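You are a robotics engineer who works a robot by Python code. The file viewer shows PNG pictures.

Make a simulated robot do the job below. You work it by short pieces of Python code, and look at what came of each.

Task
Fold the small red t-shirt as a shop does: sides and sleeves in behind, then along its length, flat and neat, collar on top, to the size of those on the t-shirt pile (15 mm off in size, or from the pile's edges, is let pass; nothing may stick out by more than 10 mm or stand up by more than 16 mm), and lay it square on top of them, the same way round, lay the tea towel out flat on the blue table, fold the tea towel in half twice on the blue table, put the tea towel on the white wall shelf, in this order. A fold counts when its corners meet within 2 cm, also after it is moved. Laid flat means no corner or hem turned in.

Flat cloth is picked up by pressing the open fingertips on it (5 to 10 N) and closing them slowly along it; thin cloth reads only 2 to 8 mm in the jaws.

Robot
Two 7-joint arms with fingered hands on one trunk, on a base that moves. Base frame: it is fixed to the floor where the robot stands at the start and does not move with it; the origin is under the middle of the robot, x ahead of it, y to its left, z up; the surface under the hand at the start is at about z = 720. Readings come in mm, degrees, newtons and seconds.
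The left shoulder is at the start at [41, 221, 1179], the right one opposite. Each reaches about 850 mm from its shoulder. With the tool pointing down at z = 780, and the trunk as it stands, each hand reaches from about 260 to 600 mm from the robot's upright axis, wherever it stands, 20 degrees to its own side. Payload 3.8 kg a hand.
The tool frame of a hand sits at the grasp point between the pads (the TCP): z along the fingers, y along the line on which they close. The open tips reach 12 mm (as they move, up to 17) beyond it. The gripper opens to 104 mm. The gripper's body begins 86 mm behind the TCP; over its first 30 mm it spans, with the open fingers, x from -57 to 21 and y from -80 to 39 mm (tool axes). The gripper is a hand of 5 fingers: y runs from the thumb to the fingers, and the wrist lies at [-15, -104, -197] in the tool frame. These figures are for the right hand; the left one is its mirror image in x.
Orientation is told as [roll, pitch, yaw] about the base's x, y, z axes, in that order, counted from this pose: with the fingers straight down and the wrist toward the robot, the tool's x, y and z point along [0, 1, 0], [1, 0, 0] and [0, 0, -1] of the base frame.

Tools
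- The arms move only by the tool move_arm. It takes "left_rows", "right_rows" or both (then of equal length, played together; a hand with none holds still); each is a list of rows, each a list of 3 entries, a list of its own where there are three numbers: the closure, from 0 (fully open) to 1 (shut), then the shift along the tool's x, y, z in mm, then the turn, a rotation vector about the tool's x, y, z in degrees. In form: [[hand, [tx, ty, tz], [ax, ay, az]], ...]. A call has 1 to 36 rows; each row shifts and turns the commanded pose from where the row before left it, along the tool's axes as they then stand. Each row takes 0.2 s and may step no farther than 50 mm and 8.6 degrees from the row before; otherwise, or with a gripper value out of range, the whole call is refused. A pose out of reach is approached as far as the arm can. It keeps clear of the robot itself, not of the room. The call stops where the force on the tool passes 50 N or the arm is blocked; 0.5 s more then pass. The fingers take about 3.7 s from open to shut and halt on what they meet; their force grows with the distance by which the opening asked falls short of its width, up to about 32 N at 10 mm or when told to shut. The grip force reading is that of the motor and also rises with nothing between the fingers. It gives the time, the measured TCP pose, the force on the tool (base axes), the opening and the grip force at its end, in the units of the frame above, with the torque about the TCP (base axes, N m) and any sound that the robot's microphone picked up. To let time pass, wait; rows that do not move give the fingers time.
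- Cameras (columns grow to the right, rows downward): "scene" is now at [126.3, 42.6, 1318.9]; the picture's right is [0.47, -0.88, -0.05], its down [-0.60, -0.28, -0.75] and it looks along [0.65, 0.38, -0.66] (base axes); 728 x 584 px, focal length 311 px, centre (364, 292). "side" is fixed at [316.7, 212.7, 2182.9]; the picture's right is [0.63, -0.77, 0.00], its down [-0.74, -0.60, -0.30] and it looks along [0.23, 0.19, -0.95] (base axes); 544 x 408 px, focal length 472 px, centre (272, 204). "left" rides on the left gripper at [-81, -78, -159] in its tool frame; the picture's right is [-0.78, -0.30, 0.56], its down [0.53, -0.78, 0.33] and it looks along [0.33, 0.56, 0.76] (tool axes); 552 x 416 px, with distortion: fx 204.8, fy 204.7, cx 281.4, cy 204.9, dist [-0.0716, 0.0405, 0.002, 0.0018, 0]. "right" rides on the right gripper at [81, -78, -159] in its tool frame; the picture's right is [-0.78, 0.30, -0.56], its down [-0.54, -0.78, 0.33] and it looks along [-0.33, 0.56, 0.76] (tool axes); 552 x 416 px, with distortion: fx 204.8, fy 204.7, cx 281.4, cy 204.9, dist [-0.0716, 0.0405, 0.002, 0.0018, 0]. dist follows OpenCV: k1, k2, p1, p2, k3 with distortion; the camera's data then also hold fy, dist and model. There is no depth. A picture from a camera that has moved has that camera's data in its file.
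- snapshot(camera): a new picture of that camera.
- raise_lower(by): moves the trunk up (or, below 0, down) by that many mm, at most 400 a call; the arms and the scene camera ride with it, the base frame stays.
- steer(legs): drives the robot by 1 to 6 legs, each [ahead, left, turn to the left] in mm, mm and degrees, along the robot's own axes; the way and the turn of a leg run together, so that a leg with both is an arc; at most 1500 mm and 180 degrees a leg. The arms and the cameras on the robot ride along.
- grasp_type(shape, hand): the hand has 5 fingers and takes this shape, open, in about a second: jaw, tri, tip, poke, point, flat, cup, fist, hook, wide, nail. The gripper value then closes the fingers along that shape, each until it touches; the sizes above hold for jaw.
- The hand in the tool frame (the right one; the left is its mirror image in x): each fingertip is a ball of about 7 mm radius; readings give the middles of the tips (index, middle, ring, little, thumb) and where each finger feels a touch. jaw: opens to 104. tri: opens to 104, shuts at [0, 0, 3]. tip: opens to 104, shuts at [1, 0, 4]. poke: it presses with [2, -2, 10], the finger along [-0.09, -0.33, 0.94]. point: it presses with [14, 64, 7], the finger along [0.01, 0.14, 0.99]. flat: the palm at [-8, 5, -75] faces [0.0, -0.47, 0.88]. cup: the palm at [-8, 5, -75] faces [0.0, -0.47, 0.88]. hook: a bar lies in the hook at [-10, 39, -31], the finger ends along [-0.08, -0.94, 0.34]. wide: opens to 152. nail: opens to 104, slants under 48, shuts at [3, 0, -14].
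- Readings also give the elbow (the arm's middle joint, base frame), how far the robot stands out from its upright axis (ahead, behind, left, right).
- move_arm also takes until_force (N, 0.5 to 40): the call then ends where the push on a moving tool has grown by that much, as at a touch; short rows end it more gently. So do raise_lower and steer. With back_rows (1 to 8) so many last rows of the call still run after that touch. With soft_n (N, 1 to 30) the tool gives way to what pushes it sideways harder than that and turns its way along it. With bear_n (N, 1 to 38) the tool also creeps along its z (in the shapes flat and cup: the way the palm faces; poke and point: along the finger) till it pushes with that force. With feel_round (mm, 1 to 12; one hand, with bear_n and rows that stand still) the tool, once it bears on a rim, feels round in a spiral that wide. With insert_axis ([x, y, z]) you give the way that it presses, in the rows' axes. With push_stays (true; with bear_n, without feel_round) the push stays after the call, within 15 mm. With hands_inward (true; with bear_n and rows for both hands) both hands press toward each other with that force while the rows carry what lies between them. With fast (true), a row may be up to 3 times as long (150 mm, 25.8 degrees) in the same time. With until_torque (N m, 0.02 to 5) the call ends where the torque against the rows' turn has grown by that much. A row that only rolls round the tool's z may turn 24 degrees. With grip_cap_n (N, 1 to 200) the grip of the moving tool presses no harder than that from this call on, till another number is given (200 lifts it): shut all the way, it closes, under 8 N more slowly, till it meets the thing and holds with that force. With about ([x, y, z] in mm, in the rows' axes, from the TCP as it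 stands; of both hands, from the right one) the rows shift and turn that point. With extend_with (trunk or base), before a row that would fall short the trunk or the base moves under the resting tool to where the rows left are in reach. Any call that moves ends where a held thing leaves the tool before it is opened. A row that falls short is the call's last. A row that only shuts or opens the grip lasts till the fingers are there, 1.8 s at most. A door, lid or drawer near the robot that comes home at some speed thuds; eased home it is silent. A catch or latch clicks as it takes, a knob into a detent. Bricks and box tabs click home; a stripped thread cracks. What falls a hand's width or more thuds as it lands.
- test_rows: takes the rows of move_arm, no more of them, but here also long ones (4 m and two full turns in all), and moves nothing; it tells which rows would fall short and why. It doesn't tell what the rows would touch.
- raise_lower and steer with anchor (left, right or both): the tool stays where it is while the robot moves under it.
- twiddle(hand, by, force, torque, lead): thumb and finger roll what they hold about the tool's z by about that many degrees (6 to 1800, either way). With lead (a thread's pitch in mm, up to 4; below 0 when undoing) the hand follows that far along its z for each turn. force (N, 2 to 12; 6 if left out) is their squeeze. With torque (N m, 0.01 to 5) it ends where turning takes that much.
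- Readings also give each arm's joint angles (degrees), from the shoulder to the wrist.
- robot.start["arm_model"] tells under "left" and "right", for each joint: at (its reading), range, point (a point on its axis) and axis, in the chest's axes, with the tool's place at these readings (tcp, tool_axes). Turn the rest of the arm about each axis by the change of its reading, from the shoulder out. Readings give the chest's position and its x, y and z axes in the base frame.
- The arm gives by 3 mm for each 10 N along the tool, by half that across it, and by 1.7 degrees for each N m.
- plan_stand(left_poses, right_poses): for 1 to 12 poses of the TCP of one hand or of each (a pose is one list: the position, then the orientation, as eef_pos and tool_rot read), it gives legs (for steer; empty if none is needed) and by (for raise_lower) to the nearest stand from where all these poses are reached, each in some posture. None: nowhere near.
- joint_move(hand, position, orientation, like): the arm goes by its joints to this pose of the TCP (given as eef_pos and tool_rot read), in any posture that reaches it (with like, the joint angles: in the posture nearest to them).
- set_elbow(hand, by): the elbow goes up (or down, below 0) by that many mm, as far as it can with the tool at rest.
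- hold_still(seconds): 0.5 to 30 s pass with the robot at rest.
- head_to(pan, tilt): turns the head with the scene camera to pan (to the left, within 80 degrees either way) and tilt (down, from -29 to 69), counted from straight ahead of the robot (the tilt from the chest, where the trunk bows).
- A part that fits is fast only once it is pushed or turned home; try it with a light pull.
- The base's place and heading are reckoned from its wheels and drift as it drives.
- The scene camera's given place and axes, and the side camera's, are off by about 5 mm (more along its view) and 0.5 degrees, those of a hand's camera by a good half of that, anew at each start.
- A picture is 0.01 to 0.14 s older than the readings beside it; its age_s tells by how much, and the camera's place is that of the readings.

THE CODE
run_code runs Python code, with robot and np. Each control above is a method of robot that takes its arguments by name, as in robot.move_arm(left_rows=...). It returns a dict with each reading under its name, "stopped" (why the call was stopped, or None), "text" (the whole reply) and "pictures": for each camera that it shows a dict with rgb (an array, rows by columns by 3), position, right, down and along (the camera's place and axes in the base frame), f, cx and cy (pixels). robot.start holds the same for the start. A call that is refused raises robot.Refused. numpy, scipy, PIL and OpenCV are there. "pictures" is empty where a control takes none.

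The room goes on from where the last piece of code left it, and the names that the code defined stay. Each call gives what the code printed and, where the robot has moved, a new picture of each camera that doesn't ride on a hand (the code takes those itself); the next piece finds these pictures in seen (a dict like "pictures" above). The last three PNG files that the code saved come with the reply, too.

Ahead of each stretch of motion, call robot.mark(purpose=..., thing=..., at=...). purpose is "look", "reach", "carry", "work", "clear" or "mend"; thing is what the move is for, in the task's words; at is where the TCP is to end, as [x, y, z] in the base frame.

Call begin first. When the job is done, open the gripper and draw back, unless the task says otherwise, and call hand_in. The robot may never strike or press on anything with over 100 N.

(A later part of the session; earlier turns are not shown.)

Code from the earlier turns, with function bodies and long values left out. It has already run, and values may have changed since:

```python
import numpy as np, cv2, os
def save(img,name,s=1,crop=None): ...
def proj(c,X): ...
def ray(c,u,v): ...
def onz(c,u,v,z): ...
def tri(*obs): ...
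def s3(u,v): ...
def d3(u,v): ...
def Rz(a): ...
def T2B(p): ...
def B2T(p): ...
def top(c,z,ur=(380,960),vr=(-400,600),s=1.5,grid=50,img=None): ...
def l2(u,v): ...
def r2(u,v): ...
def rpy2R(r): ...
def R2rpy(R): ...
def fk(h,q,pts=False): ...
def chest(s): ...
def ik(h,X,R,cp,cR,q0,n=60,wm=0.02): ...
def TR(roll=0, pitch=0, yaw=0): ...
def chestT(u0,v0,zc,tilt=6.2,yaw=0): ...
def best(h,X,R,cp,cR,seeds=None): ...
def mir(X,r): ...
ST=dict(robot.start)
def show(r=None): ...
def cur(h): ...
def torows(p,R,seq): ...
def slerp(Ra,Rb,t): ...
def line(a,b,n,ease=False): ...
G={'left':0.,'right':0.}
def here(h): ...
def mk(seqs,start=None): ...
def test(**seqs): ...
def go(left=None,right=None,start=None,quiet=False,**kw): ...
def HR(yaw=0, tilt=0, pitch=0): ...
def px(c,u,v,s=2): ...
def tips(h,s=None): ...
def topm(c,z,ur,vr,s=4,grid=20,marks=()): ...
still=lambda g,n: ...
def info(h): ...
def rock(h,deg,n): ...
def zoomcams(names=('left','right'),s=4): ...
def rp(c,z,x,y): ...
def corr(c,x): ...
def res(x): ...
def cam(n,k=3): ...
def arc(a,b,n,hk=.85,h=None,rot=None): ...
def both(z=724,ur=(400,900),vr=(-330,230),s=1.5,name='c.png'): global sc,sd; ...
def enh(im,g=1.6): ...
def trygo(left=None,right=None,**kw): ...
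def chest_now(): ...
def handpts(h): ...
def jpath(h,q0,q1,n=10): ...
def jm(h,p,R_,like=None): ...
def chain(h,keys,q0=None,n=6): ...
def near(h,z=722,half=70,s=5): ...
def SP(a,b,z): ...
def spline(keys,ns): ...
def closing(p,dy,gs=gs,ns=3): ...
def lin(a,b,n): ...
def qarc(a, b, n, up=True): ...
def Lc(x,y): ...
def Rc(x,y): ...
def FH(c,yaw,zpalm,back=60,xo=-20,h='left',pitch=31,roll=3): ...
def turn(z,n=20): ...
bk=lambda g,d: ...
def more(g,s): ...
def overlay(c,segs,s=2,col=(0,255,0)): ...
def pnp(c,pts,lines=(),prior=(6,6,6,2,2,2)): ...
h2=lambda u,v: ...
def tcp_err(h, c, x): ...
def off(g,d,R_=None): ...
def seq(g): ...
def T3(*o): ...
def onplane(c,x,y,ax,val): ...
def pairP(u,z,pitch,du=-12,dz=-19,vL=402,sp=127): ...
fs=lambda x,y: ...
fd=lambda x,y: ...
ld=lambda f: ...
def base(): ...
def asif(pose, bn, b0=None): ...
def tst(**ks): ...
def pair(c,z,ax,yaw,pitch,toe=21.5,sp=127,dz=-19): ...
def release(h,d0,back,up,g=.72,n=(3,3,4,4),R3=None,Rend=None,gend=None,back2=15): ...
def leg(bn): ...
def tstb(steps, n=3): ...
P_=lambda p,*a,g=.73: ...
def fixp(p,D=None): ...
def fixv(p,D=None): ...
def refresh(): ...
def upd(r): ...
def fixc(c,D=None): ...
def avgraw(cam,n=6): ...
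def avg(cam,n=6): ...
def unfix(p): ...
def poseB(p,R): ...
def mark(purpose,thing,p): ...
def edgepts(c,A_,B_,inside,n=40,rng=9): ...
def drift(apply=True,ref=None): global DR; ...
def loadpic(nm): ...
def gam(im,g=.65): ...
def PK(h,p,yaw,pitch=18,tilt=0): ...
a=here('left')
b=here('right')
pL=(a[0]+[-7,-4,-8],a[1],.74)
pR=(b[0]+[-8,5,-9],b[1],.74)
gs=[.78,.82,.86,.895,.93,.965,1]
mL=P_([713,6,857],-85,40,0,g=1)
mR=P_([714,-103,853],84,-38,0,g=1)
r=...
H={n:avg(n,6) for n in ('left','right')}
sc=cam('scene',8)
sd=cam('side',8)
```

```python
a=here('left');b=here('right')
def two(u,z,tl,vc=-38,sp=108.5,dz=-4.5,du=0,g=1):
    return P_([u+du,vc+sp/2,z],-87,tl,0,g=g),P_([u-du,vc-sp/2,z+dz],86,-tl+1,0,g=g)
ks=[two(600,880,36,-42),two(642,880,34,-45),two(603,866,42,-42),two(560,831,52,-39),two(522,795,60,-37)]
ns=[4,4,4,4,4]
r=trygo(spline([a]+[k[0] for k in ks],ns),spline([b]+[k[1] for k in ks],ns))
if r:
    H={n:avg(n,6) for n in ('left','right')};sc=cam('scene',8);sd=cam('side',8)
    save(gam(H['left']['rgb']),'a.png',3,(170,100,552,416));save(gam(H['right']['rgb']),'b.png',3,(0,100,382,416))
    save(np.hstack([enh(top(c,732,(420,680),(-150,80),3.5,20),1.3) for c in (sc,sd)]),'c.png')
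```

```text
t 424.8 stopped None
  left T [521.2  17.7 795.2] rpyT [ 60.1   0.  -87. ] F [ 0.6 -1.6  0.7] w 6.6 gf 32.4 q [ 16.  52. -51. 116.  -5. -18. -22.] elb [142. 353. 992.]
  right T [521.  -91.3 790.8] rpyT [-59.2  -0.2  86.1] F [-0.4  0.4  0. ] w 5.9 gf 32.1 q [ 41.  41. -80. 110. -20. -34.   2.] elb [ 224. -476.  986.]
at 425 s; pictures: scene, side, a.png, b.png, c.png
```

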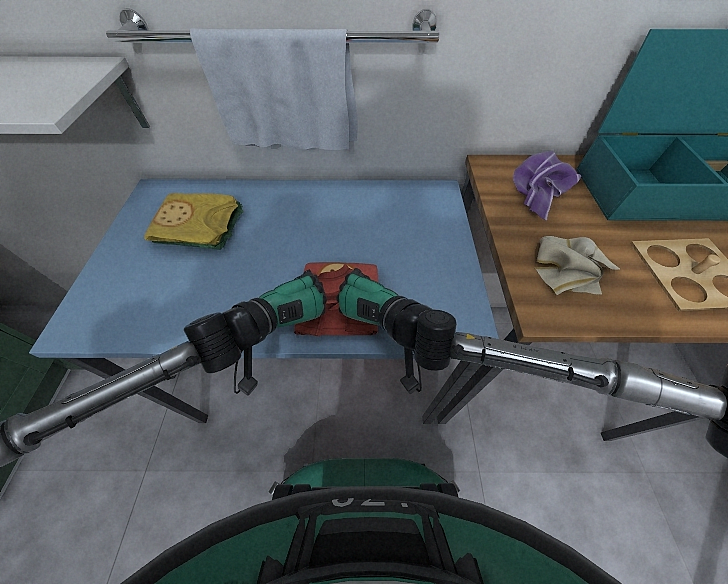

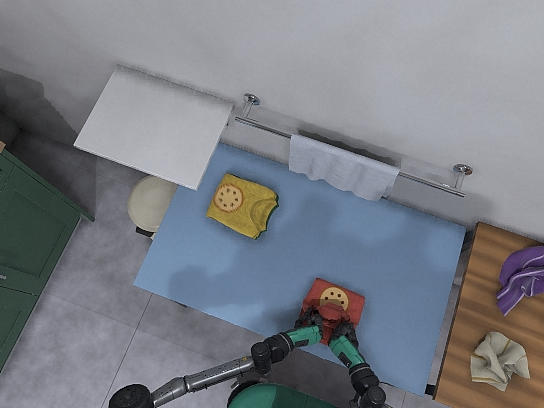

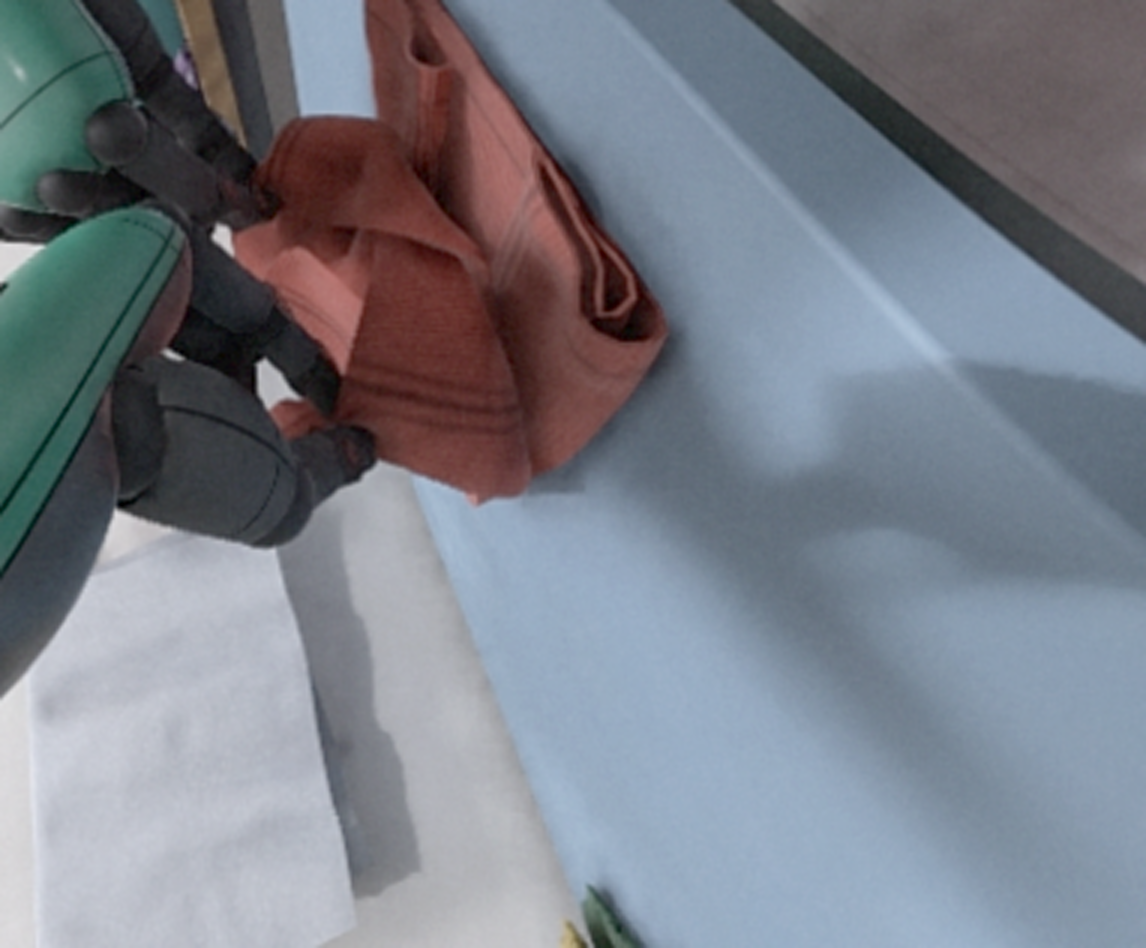

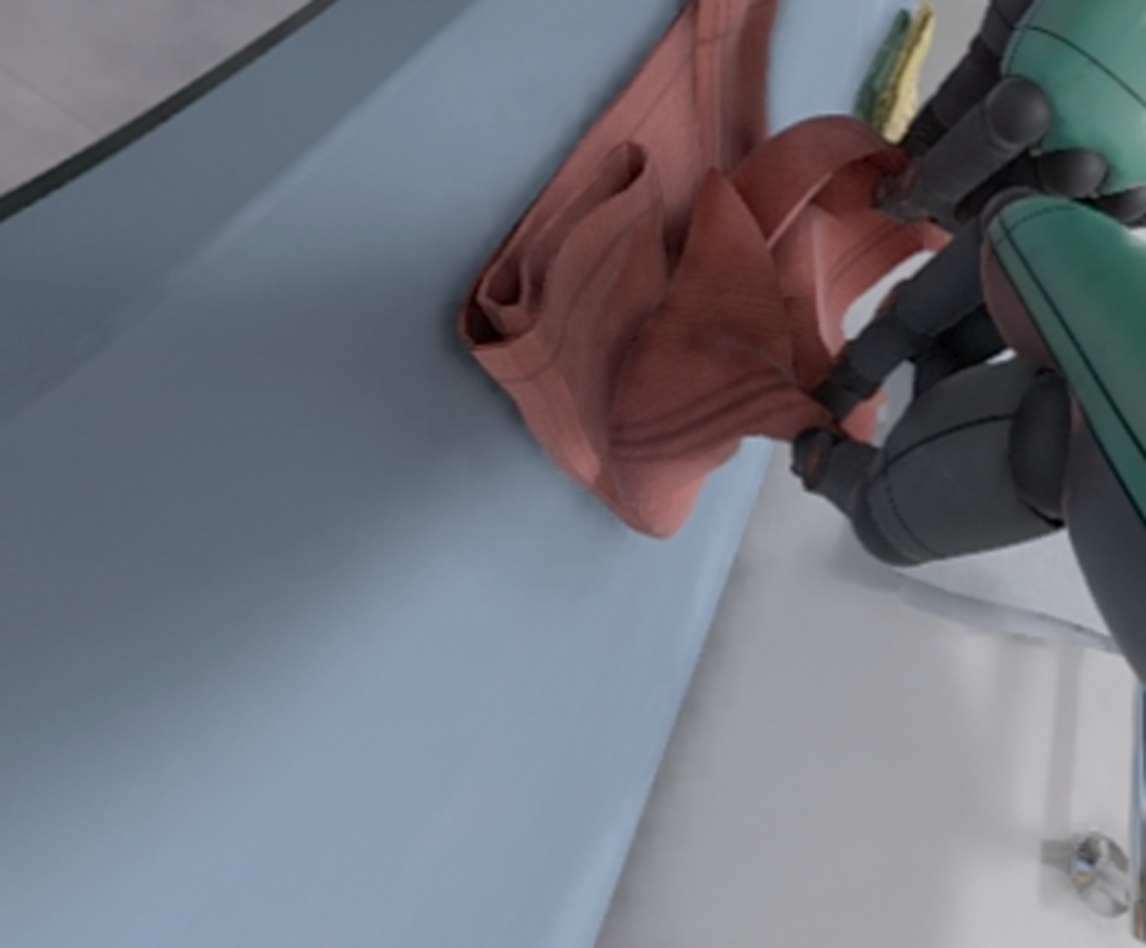

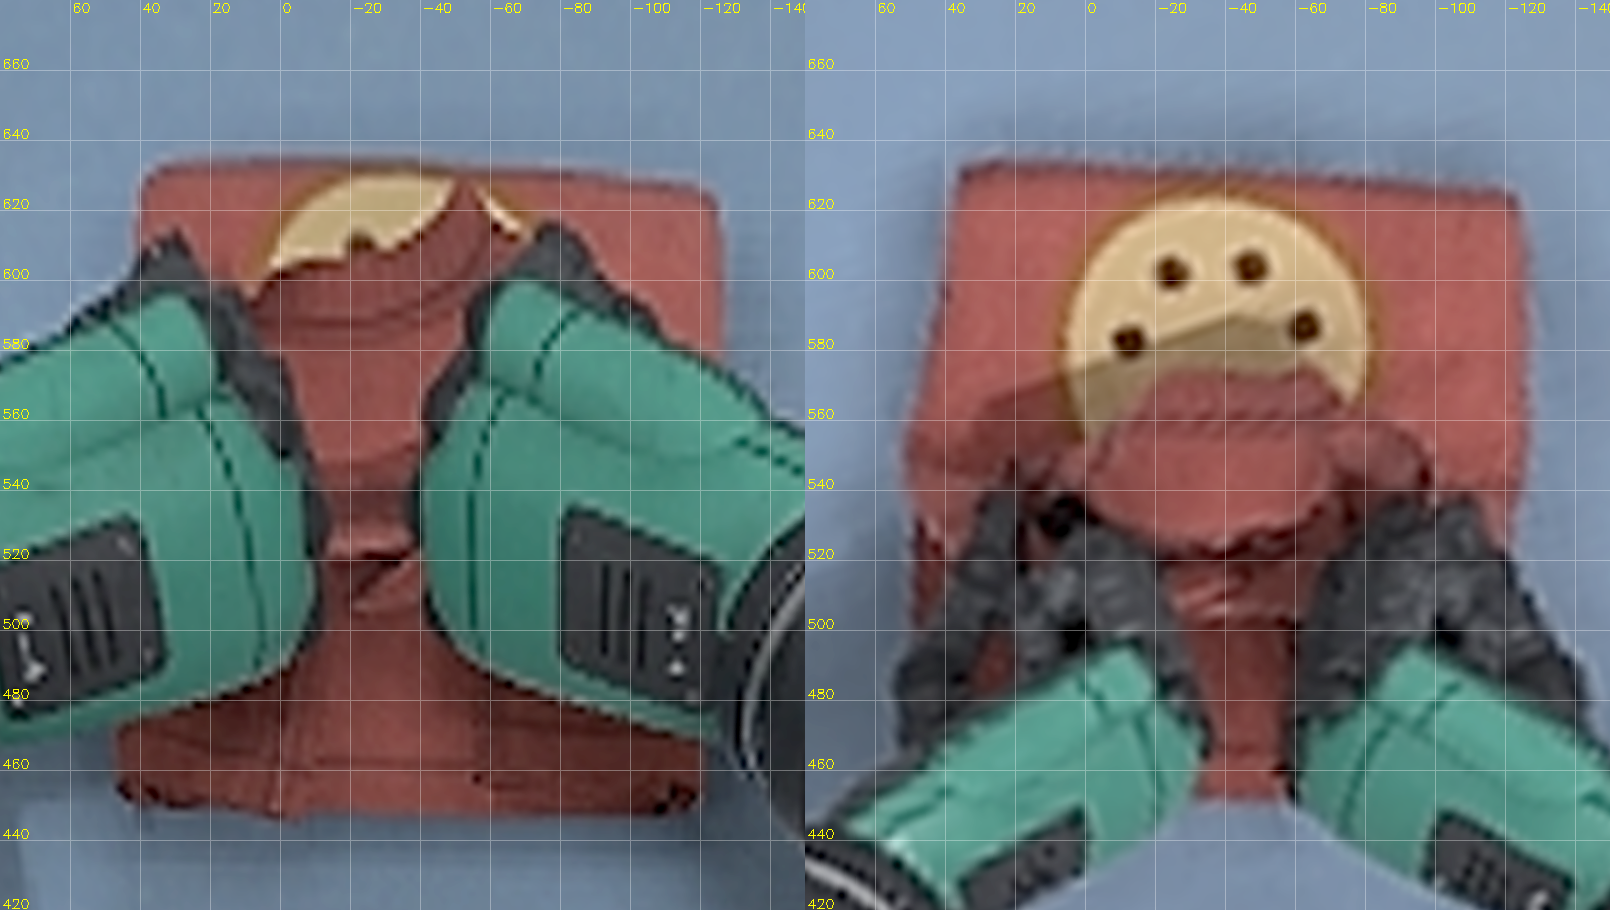

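```python
a=here('left');b=here('right')
for tl in (104,98,92):
    ks=[two(500,771,76,-36,du=2),two(486,765,tl,-35,du=2)]
    sL=spline([a]+[k[0] for k in ks],[4,6]);sR=spline([b]+[k[1] for k in ks],[4,6])
    kL,kR=ks[-1]
    rL=spline([kL,(kL[0]+[-4,3,0],kL[1],.8),(kL[0]+[-42,16,4],HR(-87,tl-16),.6),(kL[0]+[-60,45,50],HR(-78,50),.6)],[4,5,6])
    rR=spline([kR,(kR[0]+[-4,-3,0],kR[1],.8),(kR[0]+[-42,-16,4],HR(86,-tl+16),.6),(kR[0]+[-60,-45,50],HR(76,-50),.6)],[4,5,6])
    t=robot.test_rows(**mk(dict(left=sL+rL,right=sR+rR)))['text'];print(tl,t[:360].split('left fingertips')[0])
    if t.startswith('every'): break
if t.startswith('every'):
    r=go(sL,sR,until_force=12)
    H={n:avg(n,6) for n in ('left','right')};sc=cam('scene',8);sd=cam('side',8)
    save(gam(H['left']['rgb']),'a.png',3,(170,100,552,416));save(gam(H['right']['rgb']),'b.png',3,(0,100,382,416))
    save(np.hstack([enh(top(c,735,(400,660),(-150,80),3.5,20),1.3) for c in (sc,sd)]),'c.png')
```

```text
104 every row is in reach

t 428.2 stopped None
  left T [488.3  19.4 764.8] rpyT [103.9  -0.2 -87. ] F [ 0.4 -2.9  1.6] w 6.2 gf 32.0 q [-16.   7. -10.  87. -33.  44. -66.] elb [  9. 165. 900.]
  right T [484.6 -88.6 760.7] rpyT [-102.9    0.    86.1] F [-0.2  0.6  0.1] w 5.9 gf 32.3 q [  24.   28.  -82.   82. -111.  -53.   45.] elb [ 171. -422.  925.]
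at 431 s; pictures: scene, side, a.png, b.png, c.png
```

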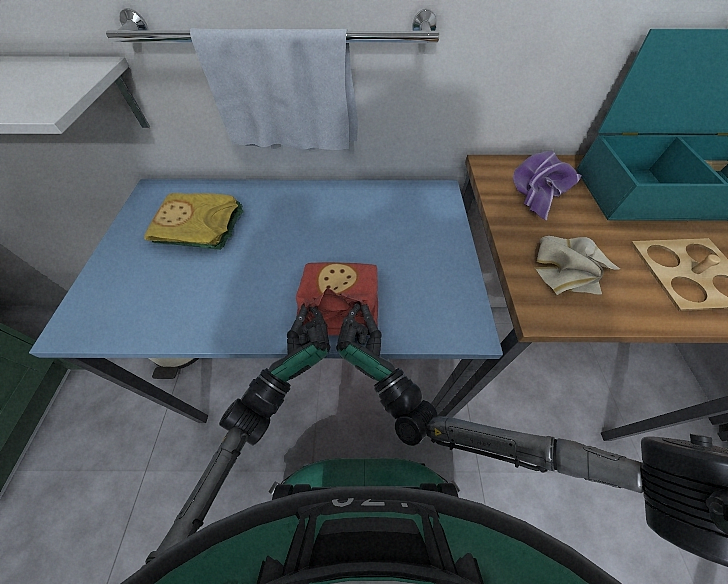

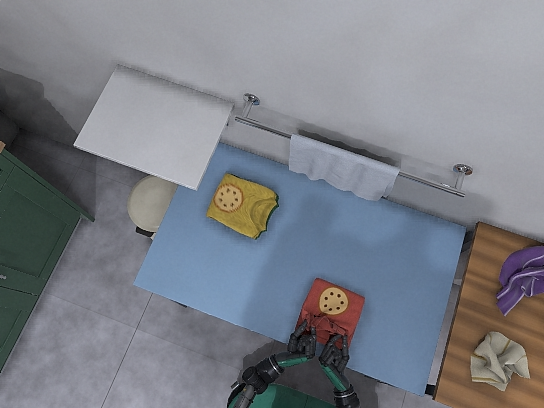

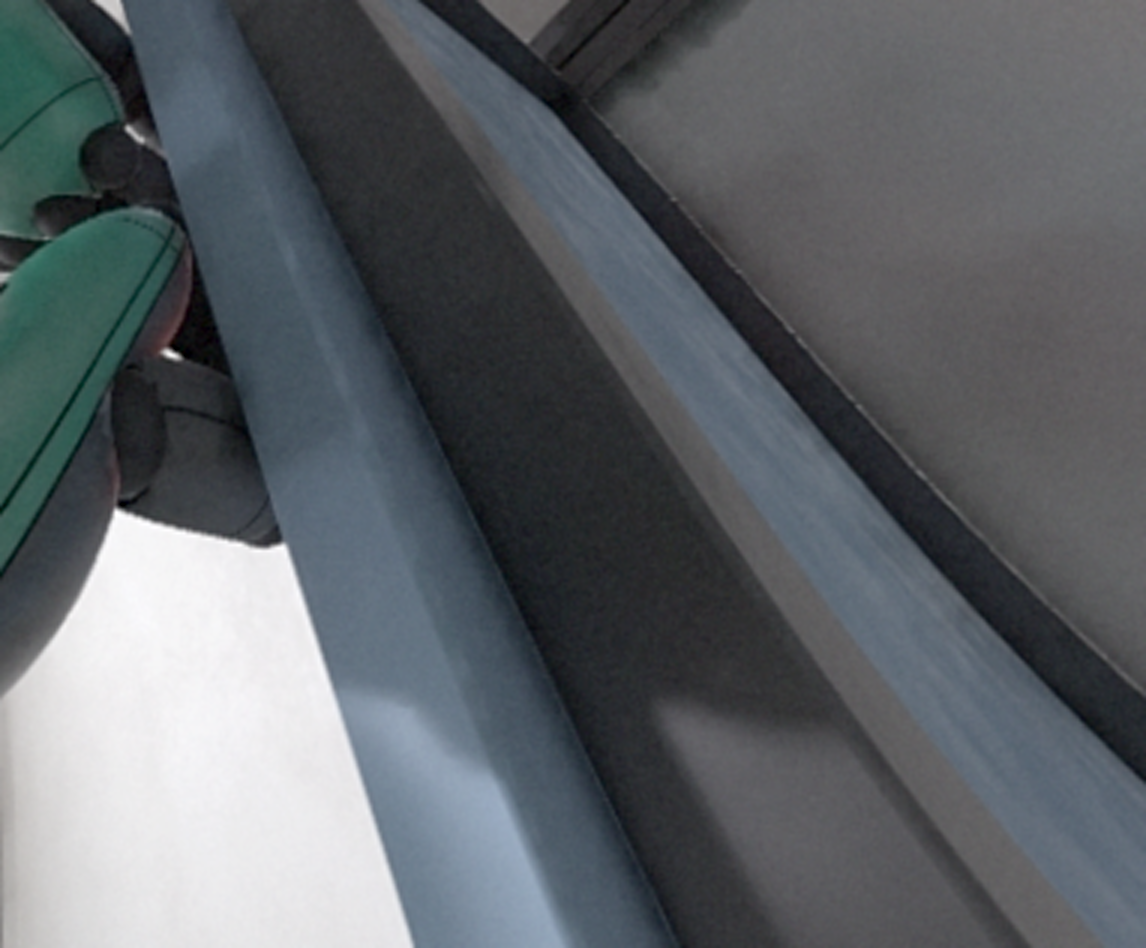

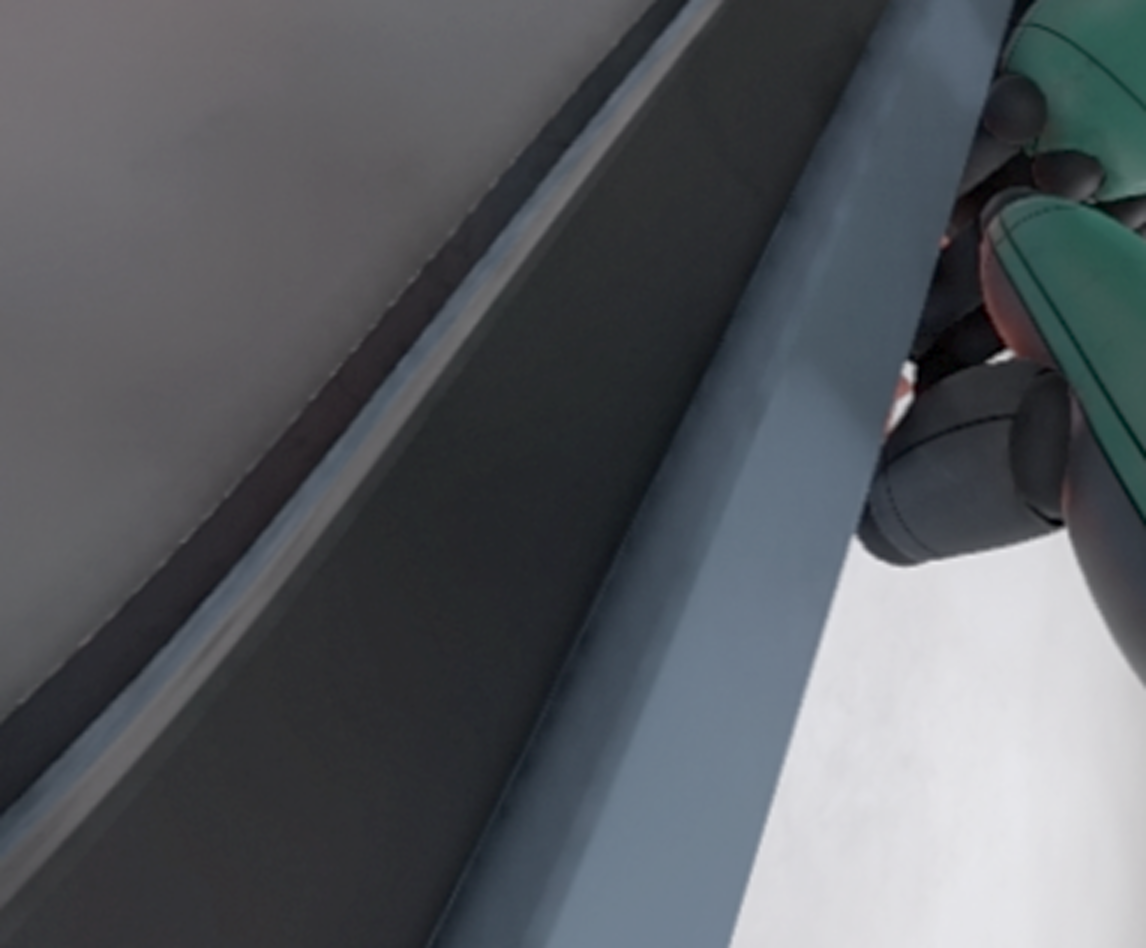

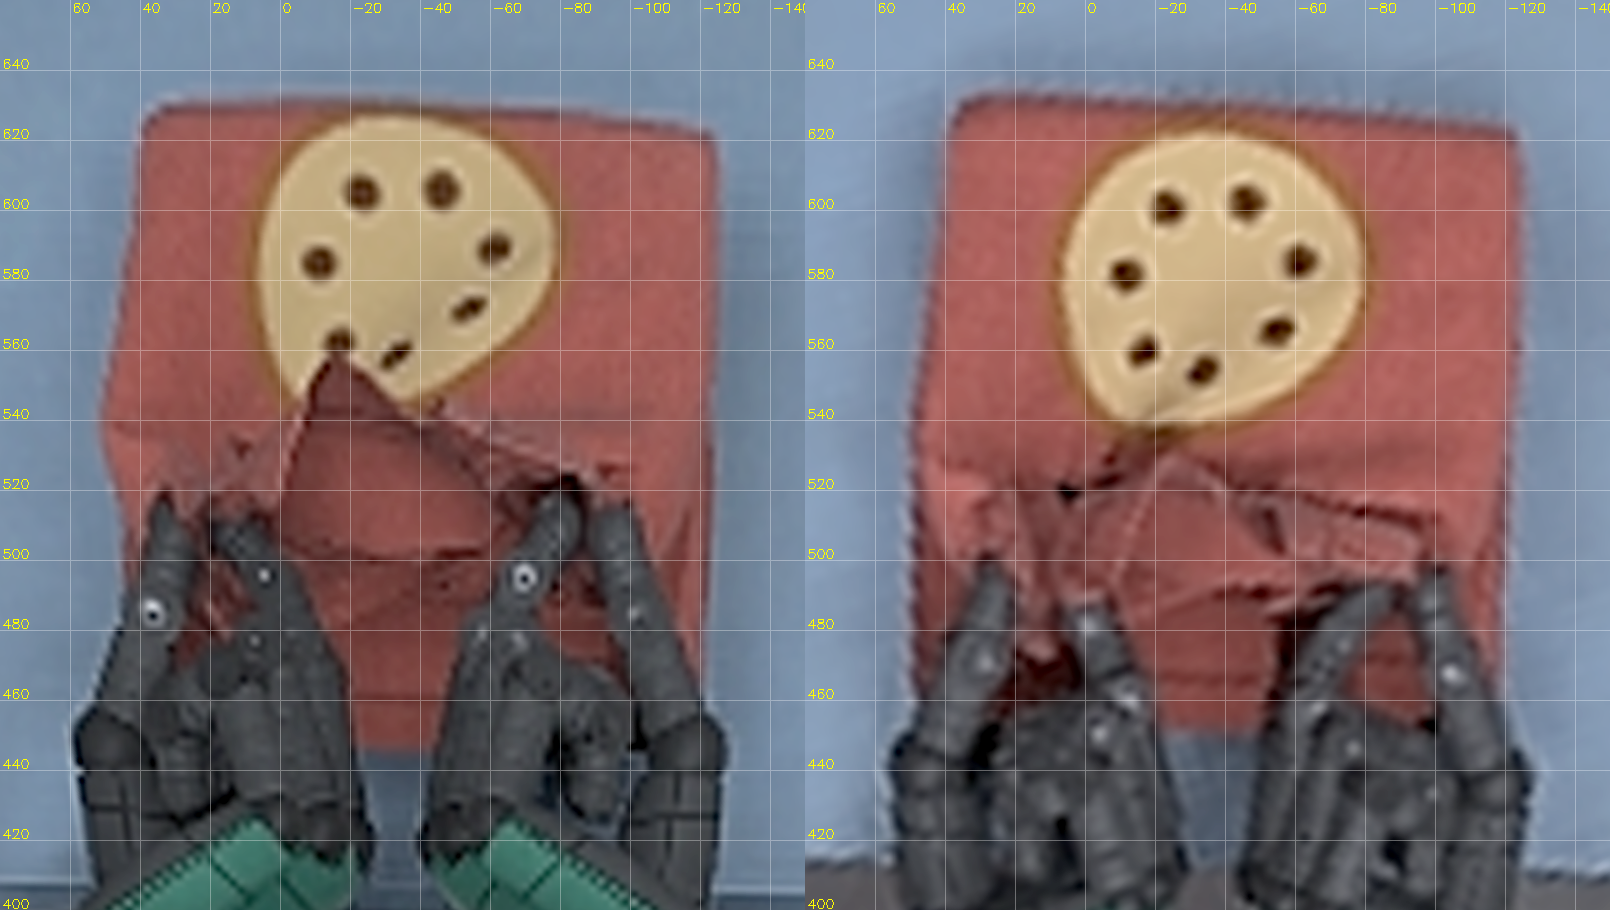

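```python
sc=cam('scene',16);sd=cam('side',16)
save(gam(sc['rgb']),'a.png',11,(290,255,390,345));save(gam(sd['rgb']),'b.png',11,(285,270,380,360))
X,e=tri((sc,*proj(sc,T2B([558,-16,735]))),(sd,*proj(sd,T2B([531,-24,735]))));print(B2T(X),e)
```

```text
[526.1973757  -21.10170163 780.5       ] [0.9, 0.9]
at 432 s; pictures: a.png, b.png
```

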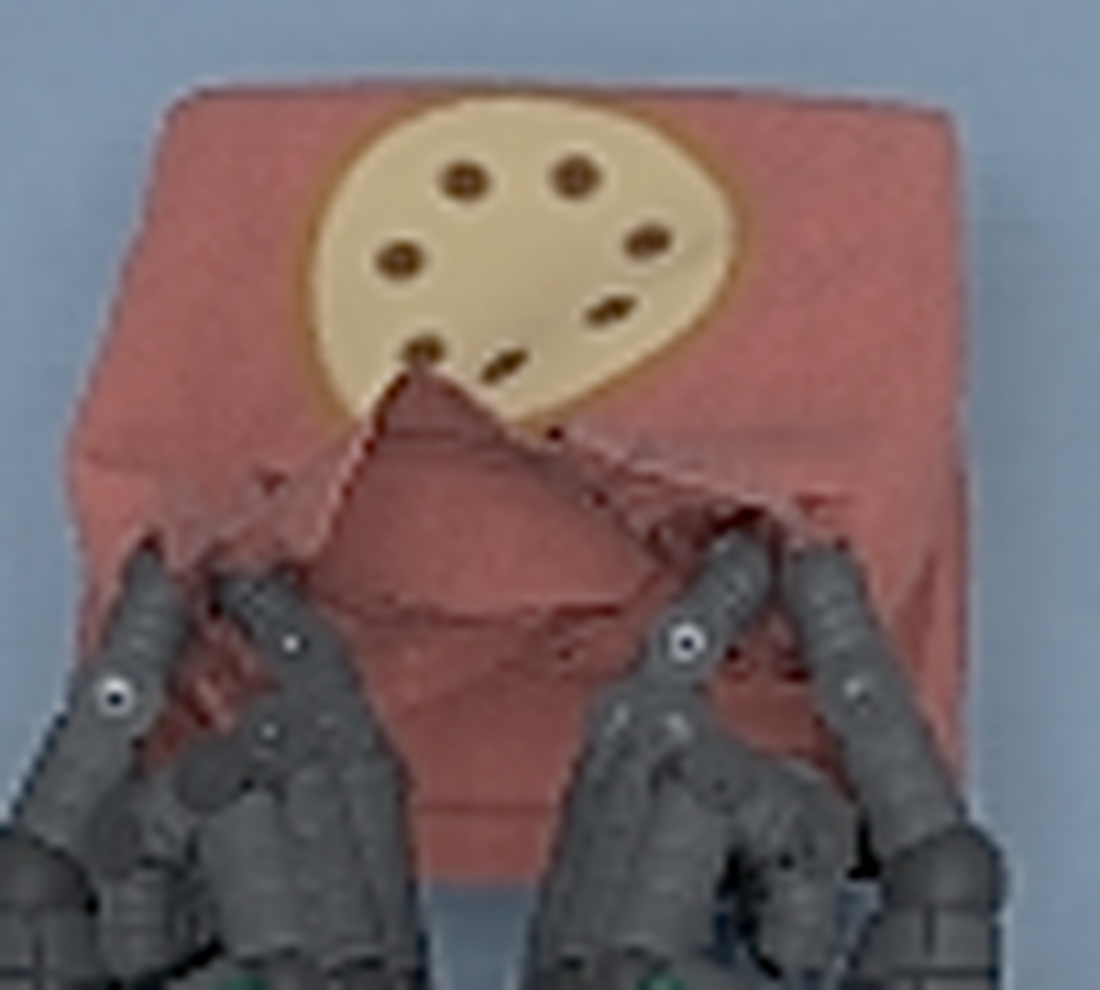

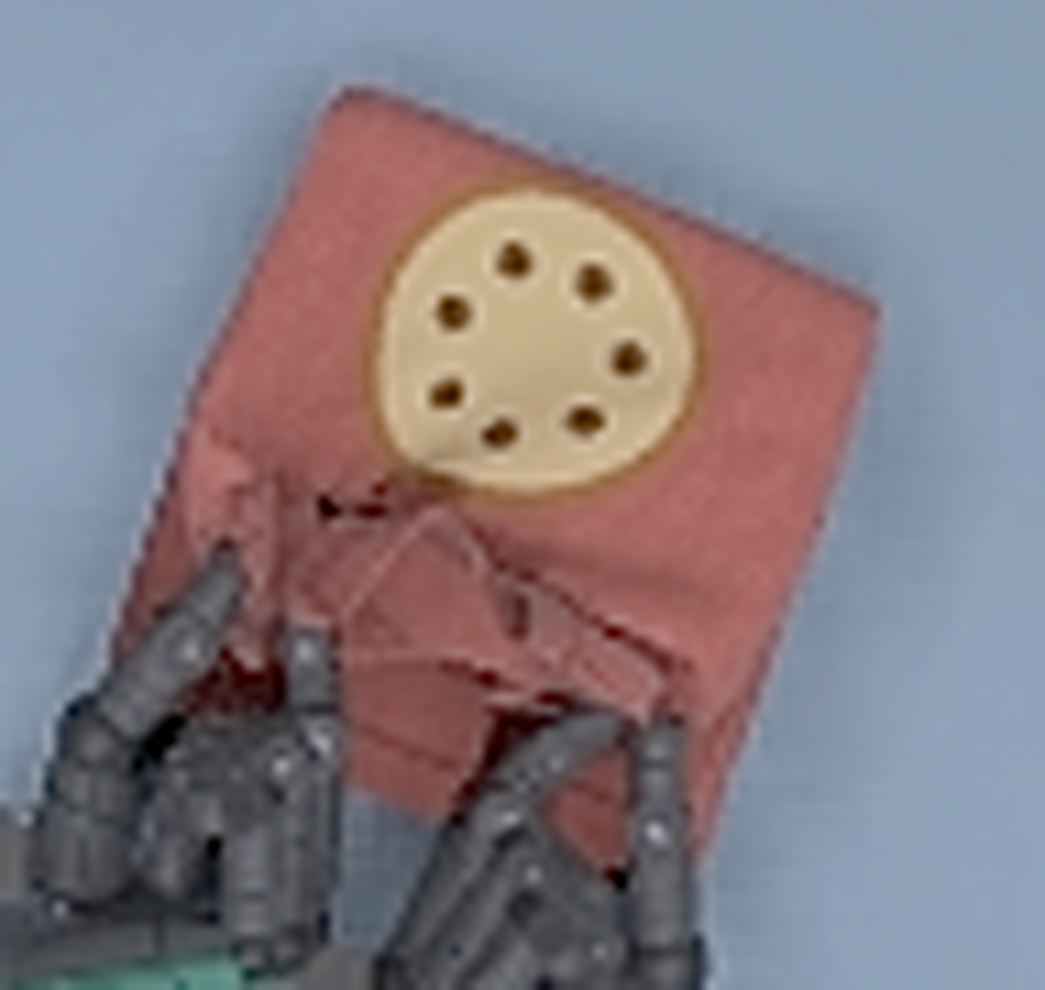

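```python
a=here('left');b=here('right')
kL=off(a,[-7,4,1]);kR=off(b,[-8,-5,1])
sL=spline([a,kL,(kL[0]+[-5,3,0],kL[1],.8),(kL[0]+[-42,14,4],HR(-87,90),.6),(kL[0]+[-60,45,50],HR(-78,50),.6)],[3,4,5,7])
sR=spline([b,kR,(kR[0]+[-5,-3,0],kR[1],.8),(kR[0]+[-42,-14,4],HR(86,-90),.6),(kR[0]+[-60,-45,50],HR(76,-50),.6)],[3,4,5,7])
mark('clear','small red t-shirt: collar end',sR[-1][0])
r=trygo(sL,sR)
if r:
    H={n:avg(n,6) for n in ('left','right')};sc=cam('scene',8);sd=cam('side',8)
    save(np.hstack([cv2.resize(gam(H['left']['rgb'])[60:380,200:460],None,fx=3,fy=3),cv2.resize(gam(H['right']['rgb'])[60:380,100:360],None,fx=3,fy=3)]),'a.png')
    save(np.hstack([enh(top(c,735,(400,660),(-150,80),3.5,20),1.3) for c in (sc,sd)]),'c.png')
```

```text
t 437.0 stopped None
  left T [421.1  67.9 816.7] rpyT [ 50.1   0.2 -78. ] F [ 0.5 -1.   0.4] w 41.3 gf 0.0 q [-24.  53. -18. 137.   7. -29. -35.] elb [  24.  363. 1008.]
  right T [ 416.6 -139.1  811.5] rpyT [-49.9   0.3  76.1] F [-0.7  0.7 -0.1] w 41.0 gf 0.1 q [  8.  46. -56. 133. -16. -48. -13.] elb [ 106. -499.  961.]
at 437 s; pictures: scene, side, a.png, c.png
```

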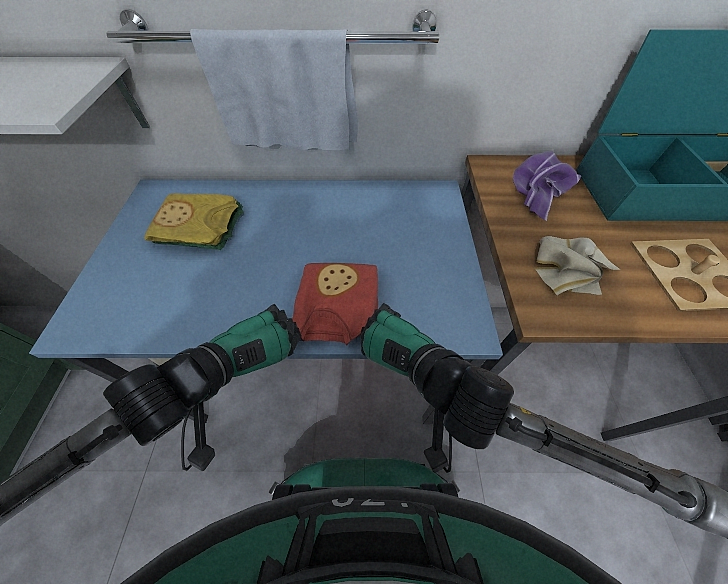

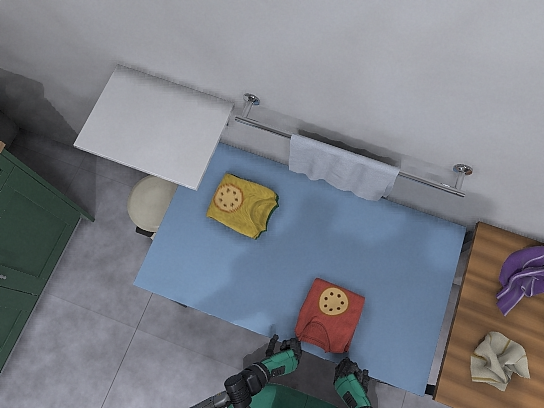

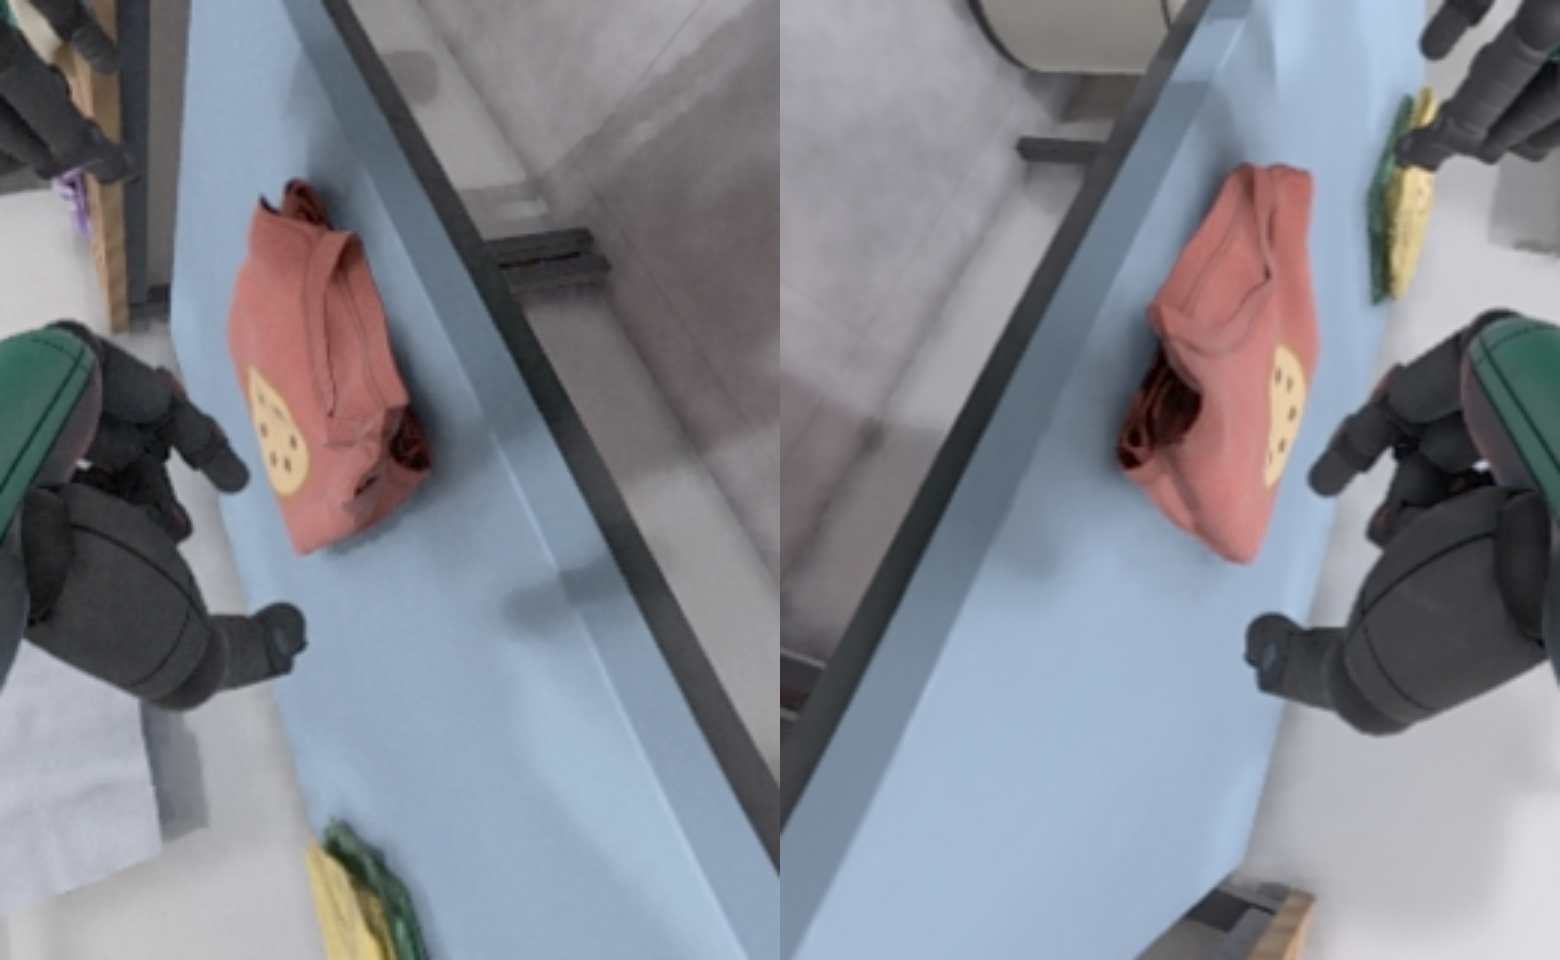

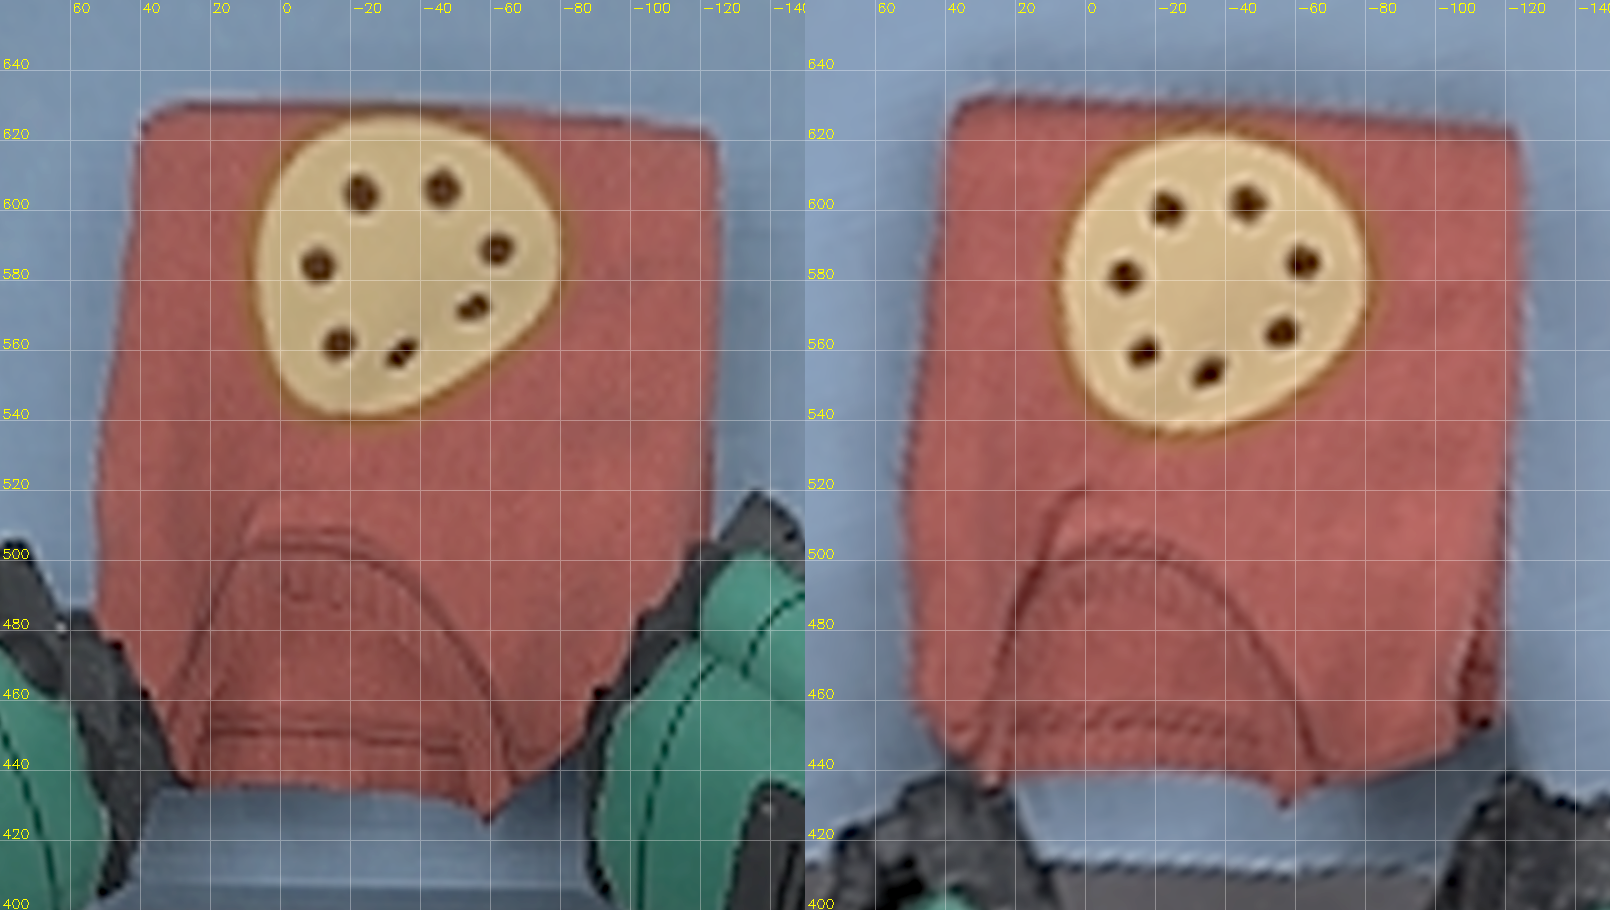

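```python
mark('work','small red t-shirt: smooth the shoulders',[468,-108,738])
for h in ('left','right'):
    upd(robot.grasp_type(shape='poke',hand=h));G[h]=0.
a=here('left');b=here('right')
sL=spline([a,PK('left',[462,36,785],-58,18,12),PK('left',[470,32,760],-55,20),],[5,3])
sR=spline([b,PK('right',[455,-95,785],58,18,-12),PK('right',[464,-84,758],55,20)],[5,3])
r=trygo(sL,sR)
if r:
    H={n:avg(n,6) for n in ('left','right')}
    save(gam(H['left']['rgb']),'a.png',4,(180,90,450,320));save(gam(H['right']['rgb']),'b.png',4,(100,90,370,320));save(np.hstack([near('left',742),near('right',738)]),'c.png')
```

```text
Traceback (most recent call last):
  File "code164", line 7, in <module>
    r=trygo(sL,sR)
  File "code22", line 16, in trygo
    return go(left,right,**kw)
  File "code9", line 28, in go
    r=upd(robot.move_arm(**mk(seqs,start),**kw))
          ~~~~~~~~~~~~~~^^^^^^^^^^^^^^^^^^^^^^^
Refused: row 1 steps farther than a row can; nothing moved
at 440 s; pictures: scene, side
```

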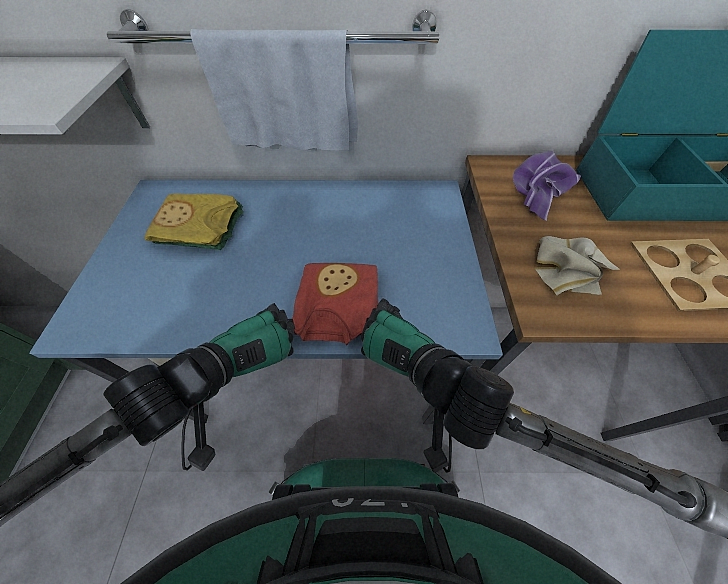

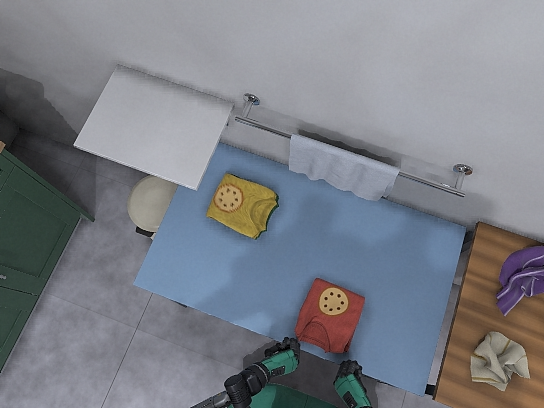

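```python
sL=spline([a,PK('left',[462,36,785],-58,18,12),PK('left',[470,32,760],-55,20),],[7,3])
sR=spline([b,PK('right',[455,-95,785],58,18,-12),PK('right',[464,-84,758],55,20)],[7,3])
r=trygo(sL,sR)
if r:
    H={n:avg(n,6) for n in ('left','right')}
    save(gam(H['left']['rgb']),'a.png',4,(180,90,450,320));save(gam(H['right']['rgb']),'b.png',4,(100,90,370,320));save(np.hstack([near('left',742),near('right',738)]),'c.png')
```

```text
t 442.8 stopped None
  left T [471.3  34.1 769.1] rpyT [ -0.4 -19.9 -54.5] F [ 0.3 -0.4  0.1] w 0.0 gf 0.0 q [  6.  50. -30. 111.  75. -31. -39.] elb [116. 351. 985.]
  right T [463.5 -88.1 766.6] rpyT [ -0.3 -20.2  55.2] F [-0.8  0.4  0.2] w 0.0 gf 0.1 q [ 22.  40. -53. 110.  41. -30.  -6.] elb [ 166. -480.  959.]
at 443 s; pictures: scene, side, a.png, b.png, c.png
```

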